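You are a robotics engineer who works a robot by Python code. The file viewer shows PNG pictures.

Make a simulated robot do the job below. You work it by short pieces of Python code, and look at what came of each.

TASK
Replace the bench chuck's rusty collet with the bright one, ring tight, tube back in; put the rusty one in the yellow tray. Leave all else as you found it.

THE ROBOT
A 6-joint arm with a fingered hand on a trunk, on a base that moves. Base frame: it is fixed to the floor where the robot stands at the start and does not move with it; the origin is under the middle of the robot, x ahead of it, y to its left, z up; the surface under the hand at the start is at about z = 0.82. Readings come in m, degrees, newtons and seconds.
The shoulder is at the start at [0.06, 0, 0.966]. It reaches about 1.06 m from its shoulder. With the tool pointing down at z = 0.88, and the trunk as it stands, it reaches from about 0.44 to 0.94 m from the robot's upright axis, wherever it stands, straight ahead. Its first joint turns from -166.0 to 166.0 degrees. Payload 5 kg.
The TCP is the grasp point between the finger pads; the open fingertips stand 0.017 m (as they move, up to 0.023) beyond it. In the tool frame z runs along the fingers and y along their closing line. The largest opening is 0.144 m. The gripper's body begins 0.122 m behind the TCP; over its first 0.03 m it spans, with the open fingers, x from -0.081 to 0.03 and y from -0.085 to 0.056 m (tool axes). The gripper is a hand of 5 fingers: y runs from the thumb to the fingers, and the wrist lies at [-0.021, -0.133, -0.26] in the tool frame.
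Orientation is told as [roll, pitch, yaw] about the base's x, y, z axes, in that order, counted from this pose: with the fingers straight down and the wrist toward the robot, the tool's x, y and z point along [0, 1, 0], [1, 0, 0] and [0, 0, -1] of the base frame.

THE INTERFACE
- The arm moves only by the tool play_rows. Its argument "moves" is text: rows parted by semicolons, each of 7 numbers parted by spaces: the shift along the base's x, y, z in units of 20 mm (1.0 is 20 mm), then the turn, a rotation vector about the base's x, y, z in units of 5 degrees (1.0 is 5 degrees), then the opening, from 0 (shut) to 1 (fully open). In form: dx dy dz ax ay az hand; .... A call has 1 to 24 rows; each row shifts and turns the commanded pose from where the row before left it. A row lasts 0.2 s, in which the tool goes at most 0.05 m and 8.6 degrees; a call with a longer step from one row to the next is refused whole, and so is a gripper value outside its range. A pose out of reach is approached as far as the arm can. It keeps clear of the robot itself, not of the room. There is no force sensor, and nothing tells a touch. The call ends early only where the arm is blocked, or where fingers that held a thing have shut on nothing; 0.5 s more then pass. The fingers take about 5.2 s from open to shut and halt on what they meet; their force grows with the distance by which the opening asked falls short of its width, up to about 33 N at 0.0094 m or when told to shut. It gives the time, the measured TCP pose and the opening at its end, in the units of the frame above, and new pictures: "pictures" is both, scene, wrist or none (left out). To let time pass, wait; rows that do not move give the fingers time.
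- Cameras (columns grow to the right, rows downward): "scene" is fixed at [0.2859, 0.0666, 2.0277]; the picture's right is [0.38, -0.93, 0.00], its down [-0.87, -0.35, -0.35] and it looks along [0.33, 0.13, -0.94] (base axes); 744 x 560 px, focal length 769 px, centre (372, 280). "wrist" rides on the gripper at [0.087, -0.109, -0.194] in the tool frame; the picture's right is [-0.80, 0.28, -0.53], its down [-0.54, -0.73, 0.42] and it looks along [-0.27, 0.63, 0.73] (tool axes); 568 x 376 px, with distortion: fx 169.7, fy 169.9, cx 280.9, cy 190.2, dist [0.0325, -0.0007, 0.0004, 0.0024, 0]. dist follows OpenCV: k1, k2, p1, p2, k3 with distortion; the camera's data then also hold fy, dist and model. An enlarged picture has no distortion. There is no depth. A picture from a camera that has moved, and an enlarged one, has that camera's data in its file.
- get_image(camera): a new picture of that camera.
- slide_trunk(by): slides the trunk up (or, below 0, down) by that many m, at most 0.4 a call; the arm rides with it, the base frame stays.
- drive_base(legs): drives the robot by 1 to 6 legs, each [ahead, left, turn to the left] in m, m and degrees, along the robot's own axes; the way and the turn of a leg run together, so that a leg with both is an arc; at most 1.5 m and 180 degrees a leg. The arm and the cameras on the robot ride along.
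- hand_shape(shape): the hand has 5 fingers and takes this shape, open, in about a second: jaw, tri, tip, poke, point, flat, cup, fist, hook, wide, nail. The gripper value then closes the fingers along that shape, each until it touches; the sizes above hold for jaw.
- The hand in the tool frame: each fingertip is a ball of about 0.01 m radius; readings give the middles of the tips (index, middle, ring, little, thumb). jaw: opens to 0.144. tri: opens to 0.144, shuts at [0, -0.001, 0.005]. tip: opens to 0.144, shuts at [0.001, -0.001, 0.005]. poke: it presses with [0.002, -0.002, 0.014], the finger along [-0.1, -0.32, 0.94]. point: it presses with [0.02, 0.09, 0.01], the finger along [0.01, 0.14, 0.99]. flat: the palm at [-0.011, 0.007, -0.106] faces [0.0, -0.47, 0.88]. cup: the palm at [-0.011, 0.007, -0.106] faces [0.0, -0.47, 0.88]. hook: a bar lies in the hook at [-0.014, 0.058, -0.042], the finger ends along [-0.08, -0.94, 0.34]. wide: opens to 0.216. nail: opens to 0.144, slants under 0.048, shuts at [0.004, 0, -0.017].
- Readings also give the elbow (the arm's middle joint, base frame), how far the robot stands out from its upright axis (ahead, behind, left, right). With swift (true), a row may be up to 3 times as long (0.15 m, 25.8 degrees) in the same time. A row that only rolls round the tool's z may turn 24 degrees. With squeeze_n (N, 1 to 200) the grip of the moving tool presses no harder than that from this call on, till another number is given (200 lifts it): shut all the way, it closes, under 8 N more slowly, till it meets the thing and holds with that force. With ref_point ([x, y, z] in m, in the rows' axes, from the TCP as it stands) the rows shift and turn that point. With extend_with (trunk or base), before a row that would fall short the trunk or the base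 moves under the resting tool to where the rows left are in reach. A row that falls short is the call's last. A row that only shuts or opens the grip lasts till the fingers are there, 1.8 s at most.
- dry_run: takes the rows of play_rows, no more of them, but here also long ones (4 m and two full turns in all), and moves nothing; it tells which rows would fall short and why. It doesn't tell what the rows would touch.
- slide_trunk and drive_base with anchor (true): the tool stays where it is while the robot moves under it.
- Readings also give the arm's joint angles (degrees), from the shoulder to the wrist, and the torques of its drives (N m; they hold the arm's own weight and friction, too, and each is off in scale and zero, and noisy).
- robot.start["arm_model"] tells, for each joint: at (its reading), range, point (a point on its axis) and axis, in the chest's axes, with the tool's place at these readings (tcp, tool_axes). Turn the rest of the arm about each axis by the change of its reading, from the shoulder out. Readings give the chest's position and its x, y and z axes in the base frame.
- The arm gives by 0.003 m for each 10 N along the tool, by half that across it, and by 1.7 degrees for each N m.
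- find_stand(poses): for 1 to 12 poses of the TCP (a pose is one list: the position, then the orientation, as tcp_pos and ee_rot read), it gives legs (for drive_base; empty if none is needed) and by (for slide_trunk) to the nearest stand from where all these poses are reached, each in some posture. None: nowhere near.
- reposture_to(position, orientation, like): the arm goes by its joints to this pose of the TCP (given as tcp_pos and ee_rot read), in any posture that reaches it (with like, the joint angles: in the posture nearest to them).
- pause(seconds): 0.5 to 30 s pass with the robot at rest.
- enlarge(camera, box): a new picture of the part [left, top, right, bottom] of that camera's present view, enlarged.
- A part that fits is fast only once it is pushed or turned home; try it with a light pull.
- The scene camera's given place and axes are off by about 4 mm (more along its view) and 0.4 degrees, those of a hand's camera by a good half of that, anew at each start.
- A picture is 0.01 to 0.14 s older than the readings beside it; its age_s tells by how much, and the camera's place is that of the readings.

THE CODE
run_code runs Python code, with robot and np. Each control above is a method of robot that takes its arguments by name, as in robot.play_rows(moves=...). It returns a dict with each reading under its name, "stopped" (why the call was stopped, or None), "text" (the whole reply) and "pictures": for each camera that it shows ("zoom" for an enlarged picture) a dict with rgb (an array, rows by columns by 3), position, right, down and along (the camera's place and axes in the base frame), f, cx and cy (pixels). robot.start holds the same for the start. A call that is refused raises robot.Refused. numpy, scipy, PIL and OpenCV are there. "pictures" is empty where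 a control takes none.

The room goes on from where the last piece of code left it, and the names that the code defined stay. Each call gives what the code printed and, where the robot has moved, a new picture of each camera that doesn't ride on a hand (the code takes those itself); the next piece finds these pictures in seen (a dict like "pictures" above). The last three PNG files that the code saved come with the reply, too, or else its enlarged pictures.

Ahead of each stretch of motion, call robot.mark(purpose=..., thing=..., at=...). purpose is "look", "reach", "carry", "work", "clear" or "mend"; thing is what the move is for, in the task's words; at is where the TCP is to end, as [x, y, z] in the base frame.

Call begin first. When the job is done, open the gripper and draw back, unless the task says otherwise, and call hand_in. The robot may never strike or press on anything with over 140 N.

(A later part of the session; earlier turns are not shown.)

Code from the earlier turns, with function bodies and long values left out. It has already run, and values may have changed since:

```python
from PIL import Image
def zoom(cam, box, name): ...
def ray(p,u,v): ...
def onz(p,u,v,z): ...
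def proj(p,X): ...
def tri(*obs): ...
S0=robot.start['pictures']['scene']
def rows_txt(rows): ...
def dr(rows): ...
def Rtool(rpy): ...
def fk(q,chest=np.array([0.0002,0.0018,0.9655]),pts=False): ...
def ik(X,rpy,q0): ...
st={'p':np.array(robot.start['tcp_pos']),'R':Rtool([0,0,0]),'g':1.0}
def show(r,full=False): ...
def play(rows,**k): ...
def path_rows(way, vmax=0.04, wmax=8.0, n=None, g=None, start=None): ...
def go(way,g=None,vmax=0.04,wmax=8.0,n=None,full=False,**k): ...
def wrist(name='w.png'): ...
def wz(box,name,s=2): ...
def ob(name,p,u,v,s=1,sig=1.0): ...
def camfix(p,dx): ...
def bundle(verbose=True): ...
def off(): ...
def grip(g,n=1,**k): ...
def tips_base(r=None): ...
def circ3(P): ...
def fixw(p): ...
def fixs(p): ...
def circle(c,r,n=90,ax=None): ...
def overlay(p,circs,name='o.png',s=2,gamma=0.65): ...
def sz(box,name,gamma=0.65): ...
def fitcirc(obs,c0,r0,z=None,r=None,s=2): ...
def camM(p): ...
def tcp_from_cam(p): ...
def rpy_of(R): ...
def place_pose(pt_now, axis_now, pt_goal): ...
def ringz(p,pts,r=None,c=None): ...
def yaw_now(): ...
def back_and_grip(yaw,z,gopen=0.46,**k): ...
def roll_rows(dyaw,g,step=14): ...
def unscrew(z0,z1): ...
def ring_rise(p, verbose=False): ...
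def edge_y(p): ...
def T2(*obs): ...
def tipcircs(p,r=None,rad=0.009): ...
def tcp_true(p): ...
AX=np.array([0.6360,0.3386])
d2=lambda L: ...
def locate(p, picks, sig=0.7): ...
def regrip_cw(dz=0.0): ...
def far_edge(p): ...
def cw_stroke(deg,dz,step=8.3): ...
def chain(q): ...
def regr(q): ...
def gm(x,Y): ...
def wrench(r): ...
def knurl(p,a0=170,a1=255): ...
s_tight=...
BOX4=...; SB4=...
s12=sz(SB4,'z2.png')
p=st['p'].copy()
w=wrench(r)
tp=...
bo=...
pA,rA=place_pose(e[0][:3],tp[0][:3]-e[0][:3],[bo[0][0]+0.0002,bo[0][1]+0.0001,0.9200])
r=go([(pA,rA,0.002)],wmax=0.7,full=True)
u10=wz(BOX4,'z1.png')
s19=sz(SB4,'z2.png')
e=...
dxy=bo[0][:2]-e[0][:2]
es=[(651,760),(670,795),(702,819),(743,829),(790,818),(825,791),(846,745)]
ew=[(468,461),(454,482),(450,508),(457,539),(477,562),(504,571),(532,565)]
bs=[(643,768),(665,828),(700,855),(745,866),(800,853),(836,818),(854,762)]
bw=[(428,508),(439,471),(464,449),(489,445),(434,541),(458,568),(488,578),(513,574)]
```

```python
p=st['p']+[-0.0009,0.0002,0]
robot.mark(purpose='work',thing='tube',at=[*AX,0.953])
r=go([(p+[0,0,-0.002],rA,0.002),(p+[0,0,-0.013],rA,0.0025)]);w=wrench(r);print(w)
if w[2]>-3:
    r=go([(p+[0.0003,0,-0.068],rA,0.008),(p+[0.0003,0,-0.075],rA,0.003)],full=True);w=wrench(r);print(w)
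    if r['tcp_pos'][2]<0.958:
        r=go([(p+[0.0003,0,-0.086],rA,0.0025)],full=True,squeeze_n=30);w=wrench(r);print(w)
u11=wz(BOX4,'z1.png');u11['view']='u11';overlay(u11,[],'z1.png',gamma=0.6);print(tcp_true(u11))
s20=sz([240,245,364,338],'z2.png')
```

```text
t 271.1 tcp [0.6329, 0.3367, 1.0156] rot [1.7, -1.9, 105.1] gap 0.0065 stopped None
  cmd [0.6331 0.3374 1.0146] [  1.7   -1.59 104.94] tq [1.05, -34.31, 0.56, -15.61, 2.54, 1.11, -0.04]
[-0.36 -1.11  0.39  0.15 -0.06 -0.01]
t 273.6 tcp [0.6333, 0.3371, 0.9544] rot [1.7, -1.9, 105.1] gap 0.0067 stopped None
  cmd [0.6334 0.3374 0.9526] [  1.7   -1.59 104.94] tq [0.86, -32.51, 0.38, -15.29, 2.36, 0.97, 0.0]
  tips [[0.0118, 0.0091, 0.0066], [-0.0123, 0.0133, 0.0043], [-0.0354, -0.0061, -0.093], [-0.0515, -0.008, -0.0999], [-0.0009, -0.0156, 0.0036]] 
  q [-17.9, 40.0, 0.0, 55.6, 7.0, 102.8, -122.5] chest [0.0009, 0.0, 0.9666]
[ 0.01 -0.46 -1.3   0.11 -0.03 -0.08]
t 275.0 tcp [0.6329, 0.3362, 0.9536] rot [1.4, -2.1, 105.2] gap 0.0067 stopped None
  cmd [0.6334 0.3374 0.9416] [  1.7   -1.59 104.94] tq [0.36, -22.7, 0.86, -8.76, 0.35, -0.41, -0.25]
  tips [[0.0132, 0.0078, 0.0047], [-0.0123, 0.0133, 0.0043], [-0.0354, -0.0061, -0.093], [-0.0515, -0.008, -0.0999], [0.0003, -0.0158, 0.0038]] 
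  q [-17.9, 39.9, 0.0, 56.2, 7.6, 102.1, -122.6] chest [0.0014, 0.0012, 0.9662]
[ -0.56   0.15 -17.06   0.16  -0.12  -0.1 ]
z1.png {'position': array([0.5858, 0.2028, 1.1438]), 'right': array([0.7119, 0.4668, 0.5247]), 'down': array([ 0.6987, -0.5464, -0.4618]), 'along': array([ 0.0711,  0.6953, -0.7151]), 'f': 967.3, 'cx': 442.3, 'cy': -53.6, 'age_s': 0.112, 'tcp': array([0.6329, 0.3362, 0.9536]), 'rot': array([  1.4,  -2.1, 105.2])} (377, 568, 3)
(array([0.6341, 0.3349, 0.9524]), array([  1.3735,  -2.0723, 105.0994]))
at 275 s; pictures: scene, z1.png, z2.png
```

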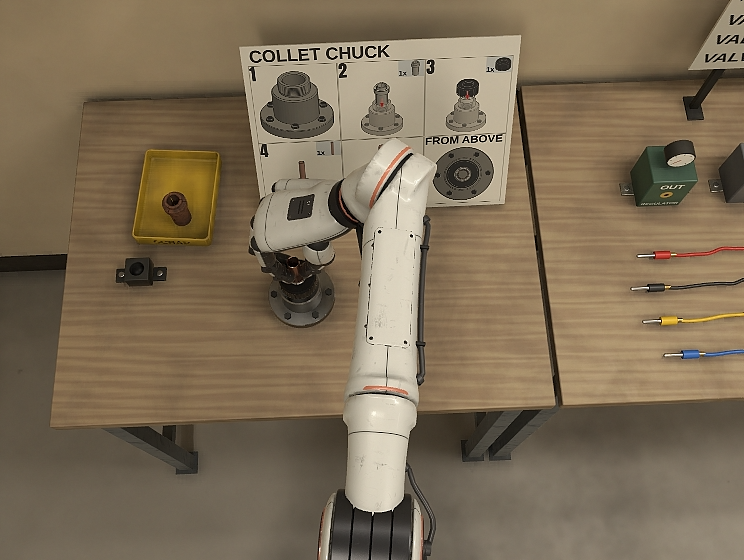

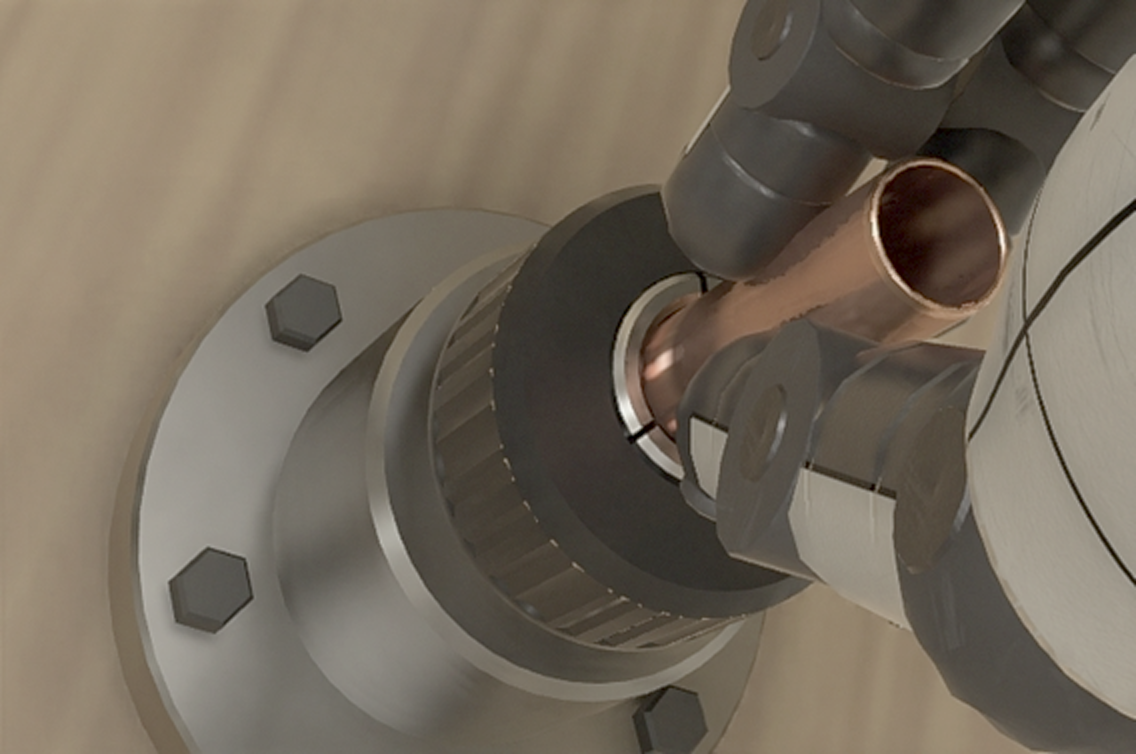

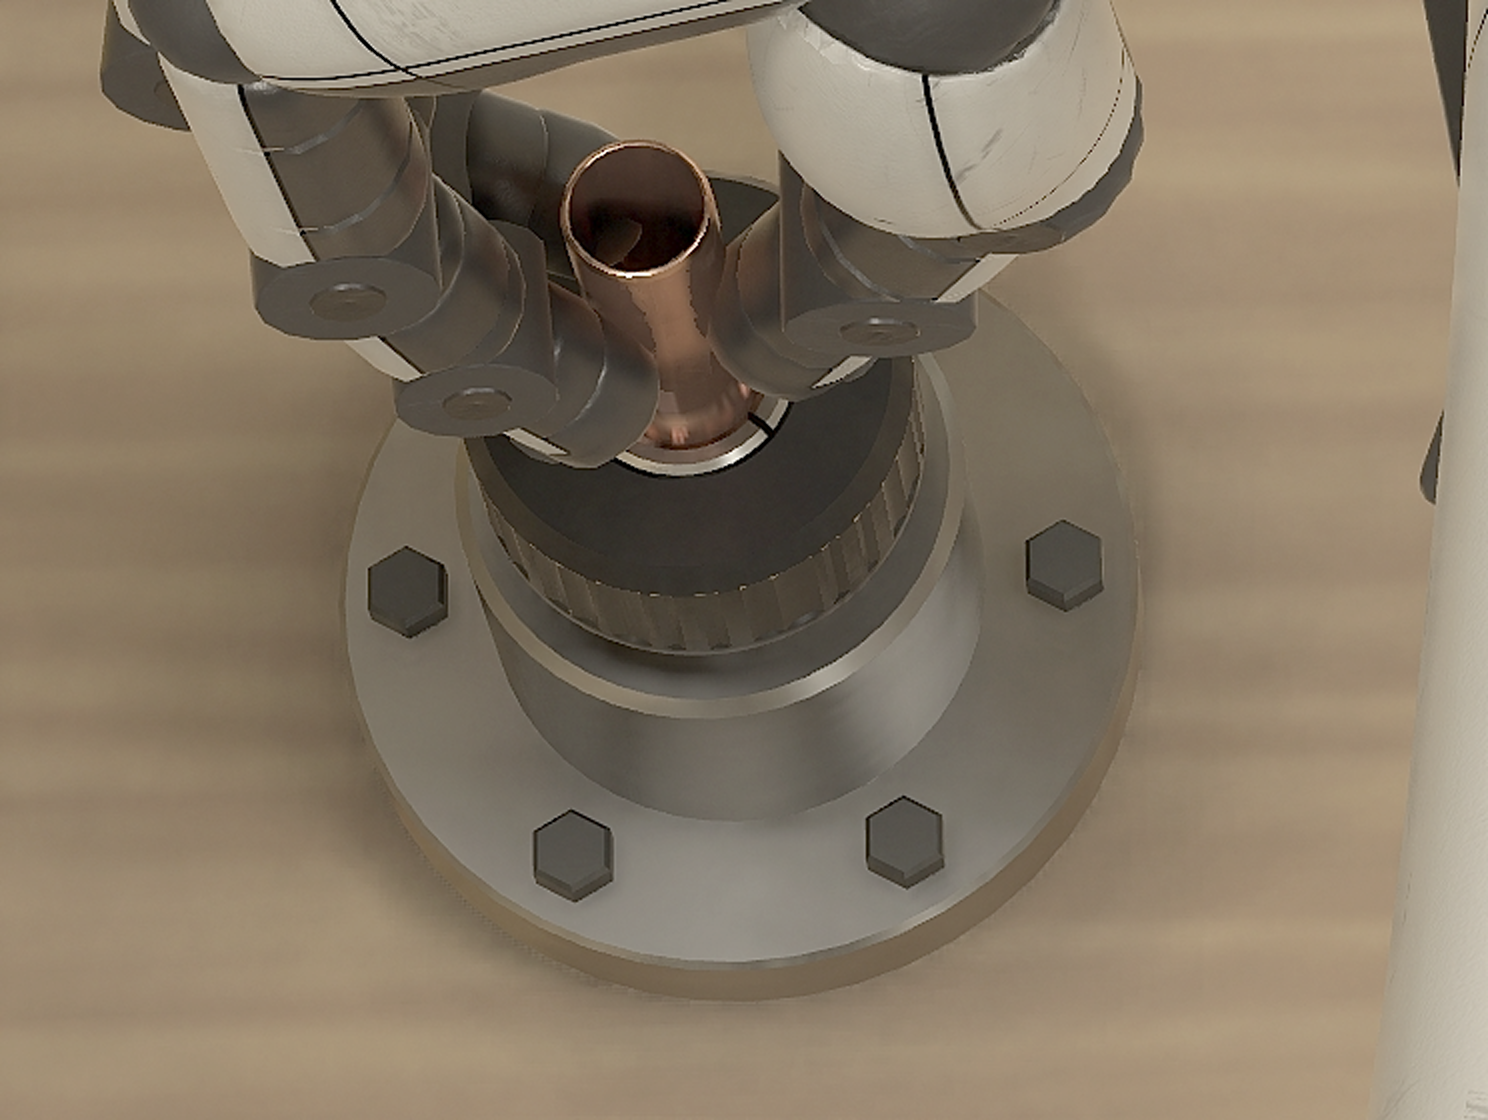

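```python
t,rr=locate(u11,dict(LL=(309,309),LR=(216,585)));print('tube top',T2((s20,637,209),(u11,940,237)))
robot.mark(purpose='clear',thing='tube',at=[0.57,0.17,1.06])
p=st['p'].copy()
rows=path_rows([(p+[0.0003,0,0.0095],rA,0.005)])+[[0,0,0,0,0,0,0.35]]
r=play(rows);show(r)
rows=path_rows([(st['p']+[0,0,0.06],[0,0,103],0.018),([0.57,0.17,1.06],[0,0,60])],vmax=0.028,g=1.0)
r=play(rows);show(r,True)
s_end=sz([240,245,364,338],'z1.png',gamma=0.8)
s_tray=sz([100,135,260,295],'z2.png',gamma=0.8)
print('edge',far_edge(s_tight),far_edge(s_end))
S1=robot.get_image(camera='scene')['pictures']['scene']
Image.fromarray(np.clip(np.abs(S1['rgb'].astype(int)-S0['rgb'].astype(int))*3,0,255).astype(np.uint8)).save('z3.png')
```

```text
locate chi2 5.8 [ 0.0005 -0.0009  0.0002  0.0012  0.0007  0.0002]
  true tcp (array([0.6338, 0.3361, 0.9531]), array([  1.3705,  -2.152 , 105.112 ])) read [0.6329 0.3362 0.9536] cmd [0.6334 0.3374 0.9416]
tube top (array([0.6356, 0.3391, 0.9715]), [0.0001, 0.0001])
t 277.5 tcp [0.6327, 0.3374, 0.9526] rot [1.8, -1.8, 105.1] gap 0.0516 stopped None
  cmd [0.6337 0.3374 0.9511] [  1.7   -1.59 104.94] tq [0.47, -33.45, 0.61, -15.69, 2.4, 1.05, 0.03]
t 280.5 tcp [0.5687, 0.1696, 1.0598] rot [0.0, -0.1, 60.0] gap 0.1363 stopped None
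  cmd [0.57 0.17 1.06] [ 0.  0. 60.] tq [0.27, -19.57, 0.43, -17.09, 1.88, -0.21, 0.07]
  tips [[0.0119, 0.082, 0.0043], [-0.0121, 0.0822, 0.0061], [-0.0348, -0.0103, -0.0789], [-0.0531, -0.0111, -0.0882], [0.0006, -0.0826, 0.004]] 
  q [-5.2, 1.6, 0.0, 93.6, 11.3, 76.9, -85.3] chest [0.0013, 0.0013, 0.9659]
edge 95.07 95.09
at 284 s; pictures: scene, z1.png, z2.png, z3.png
```

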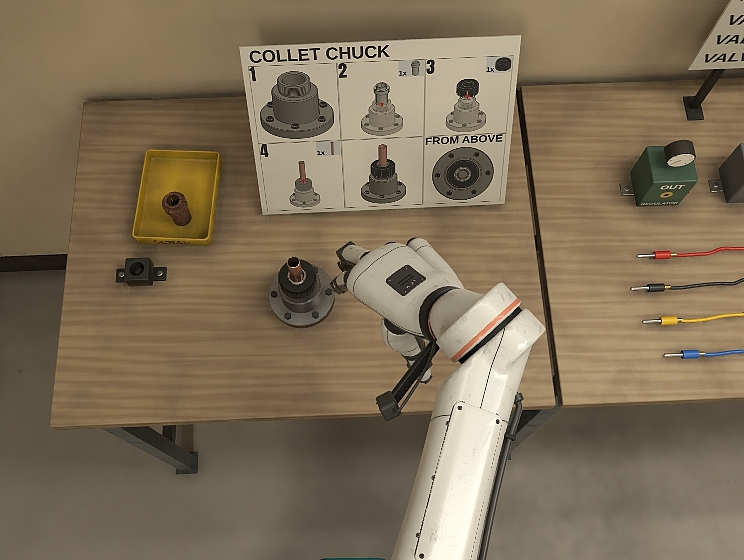

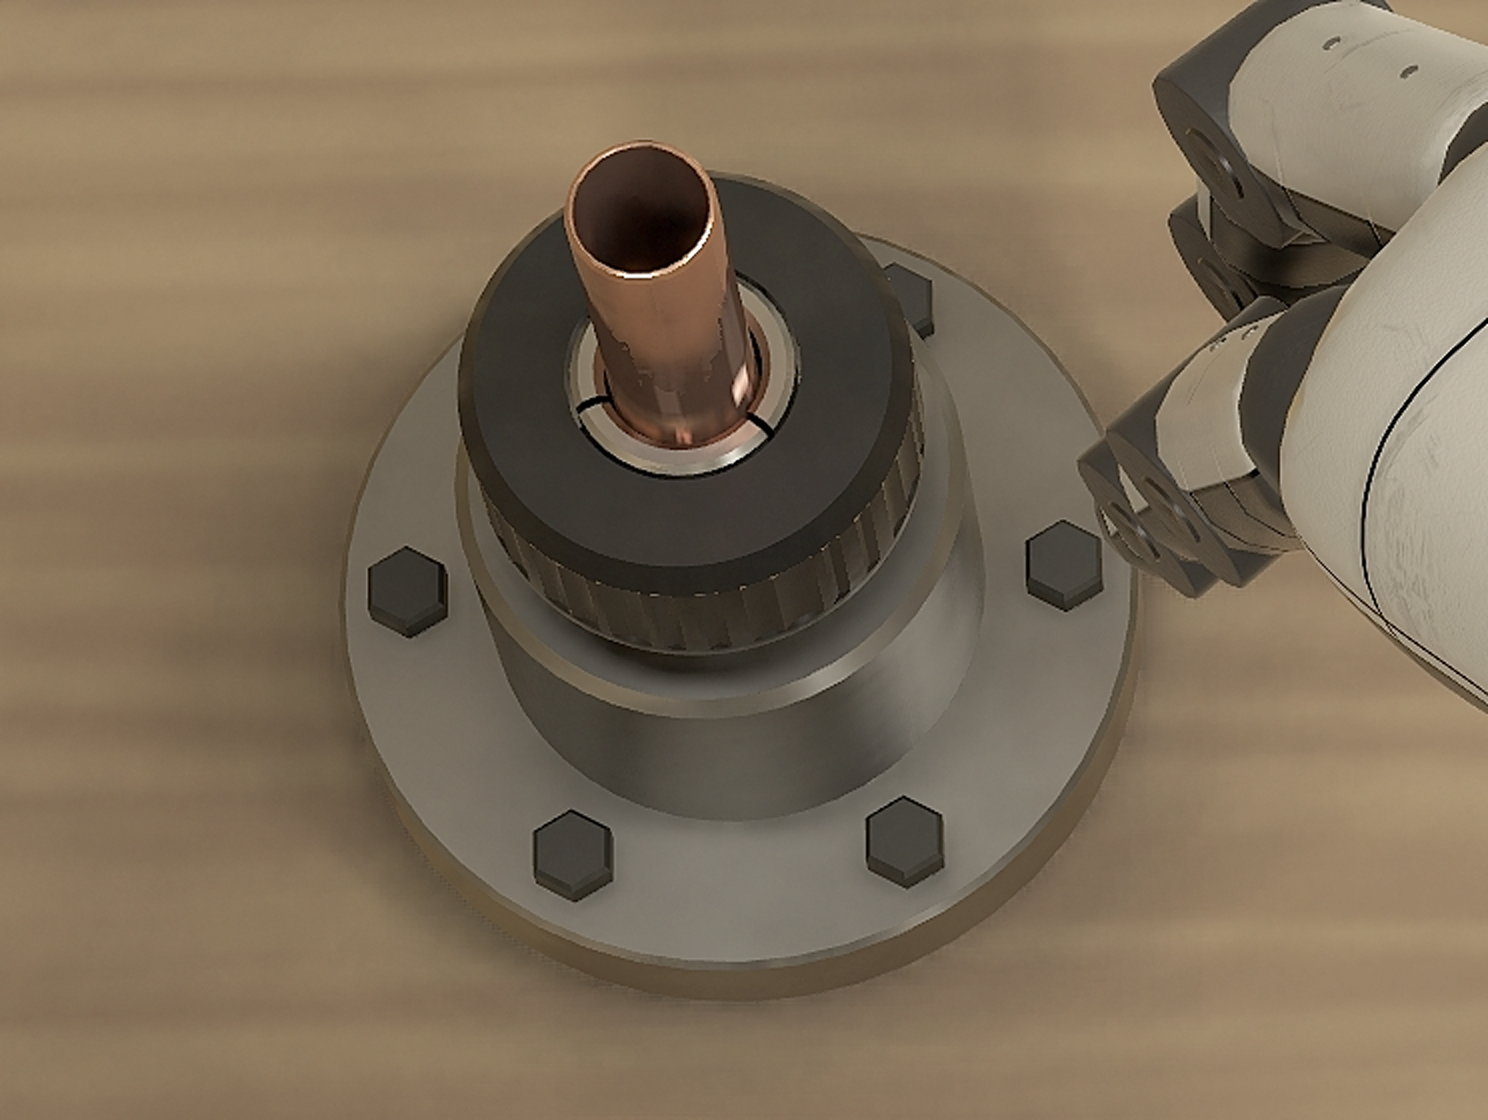

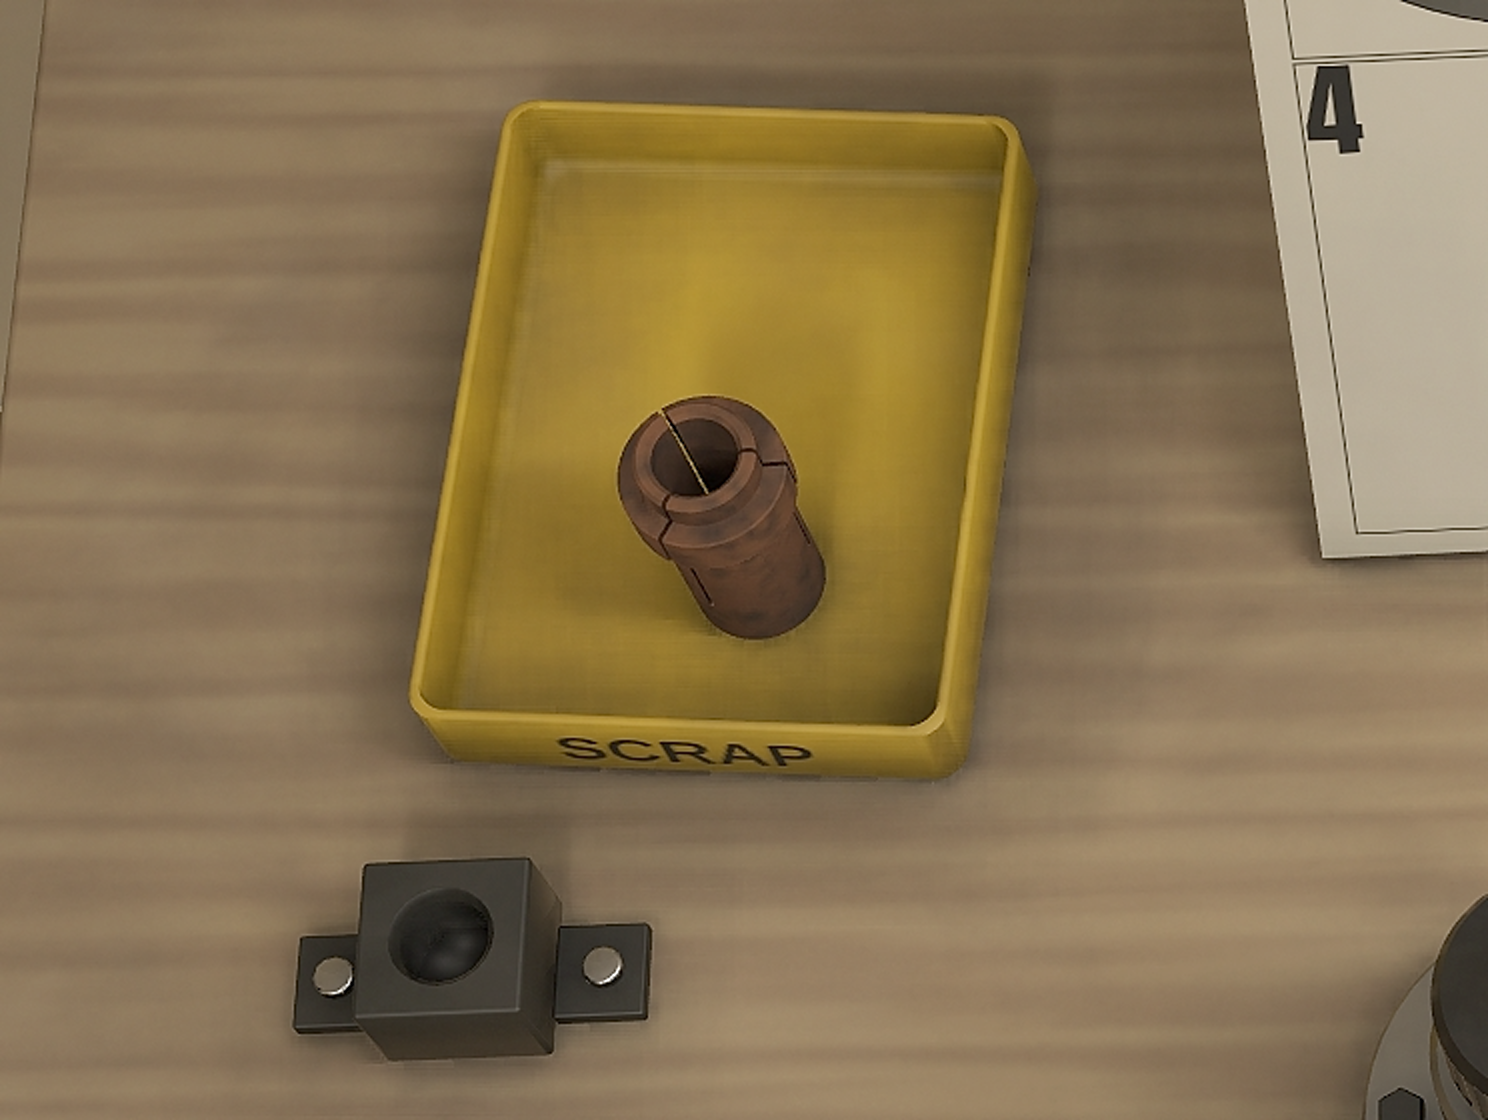

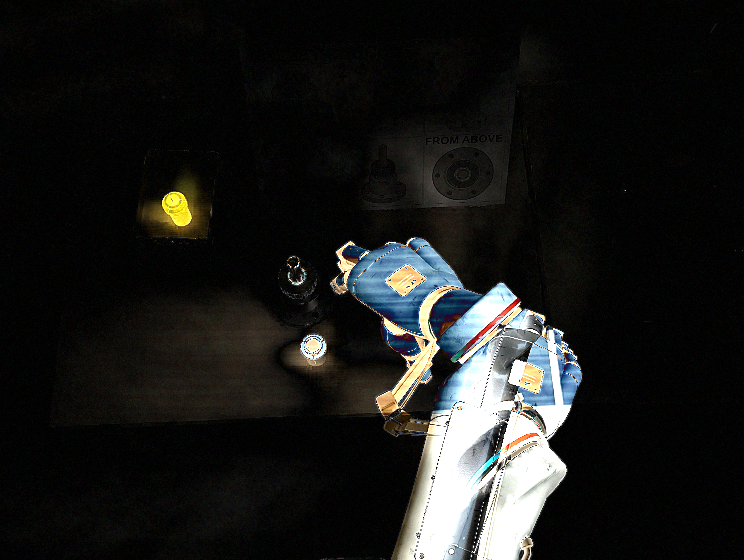

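Request:
hand_in()

```text
Handed in.
```

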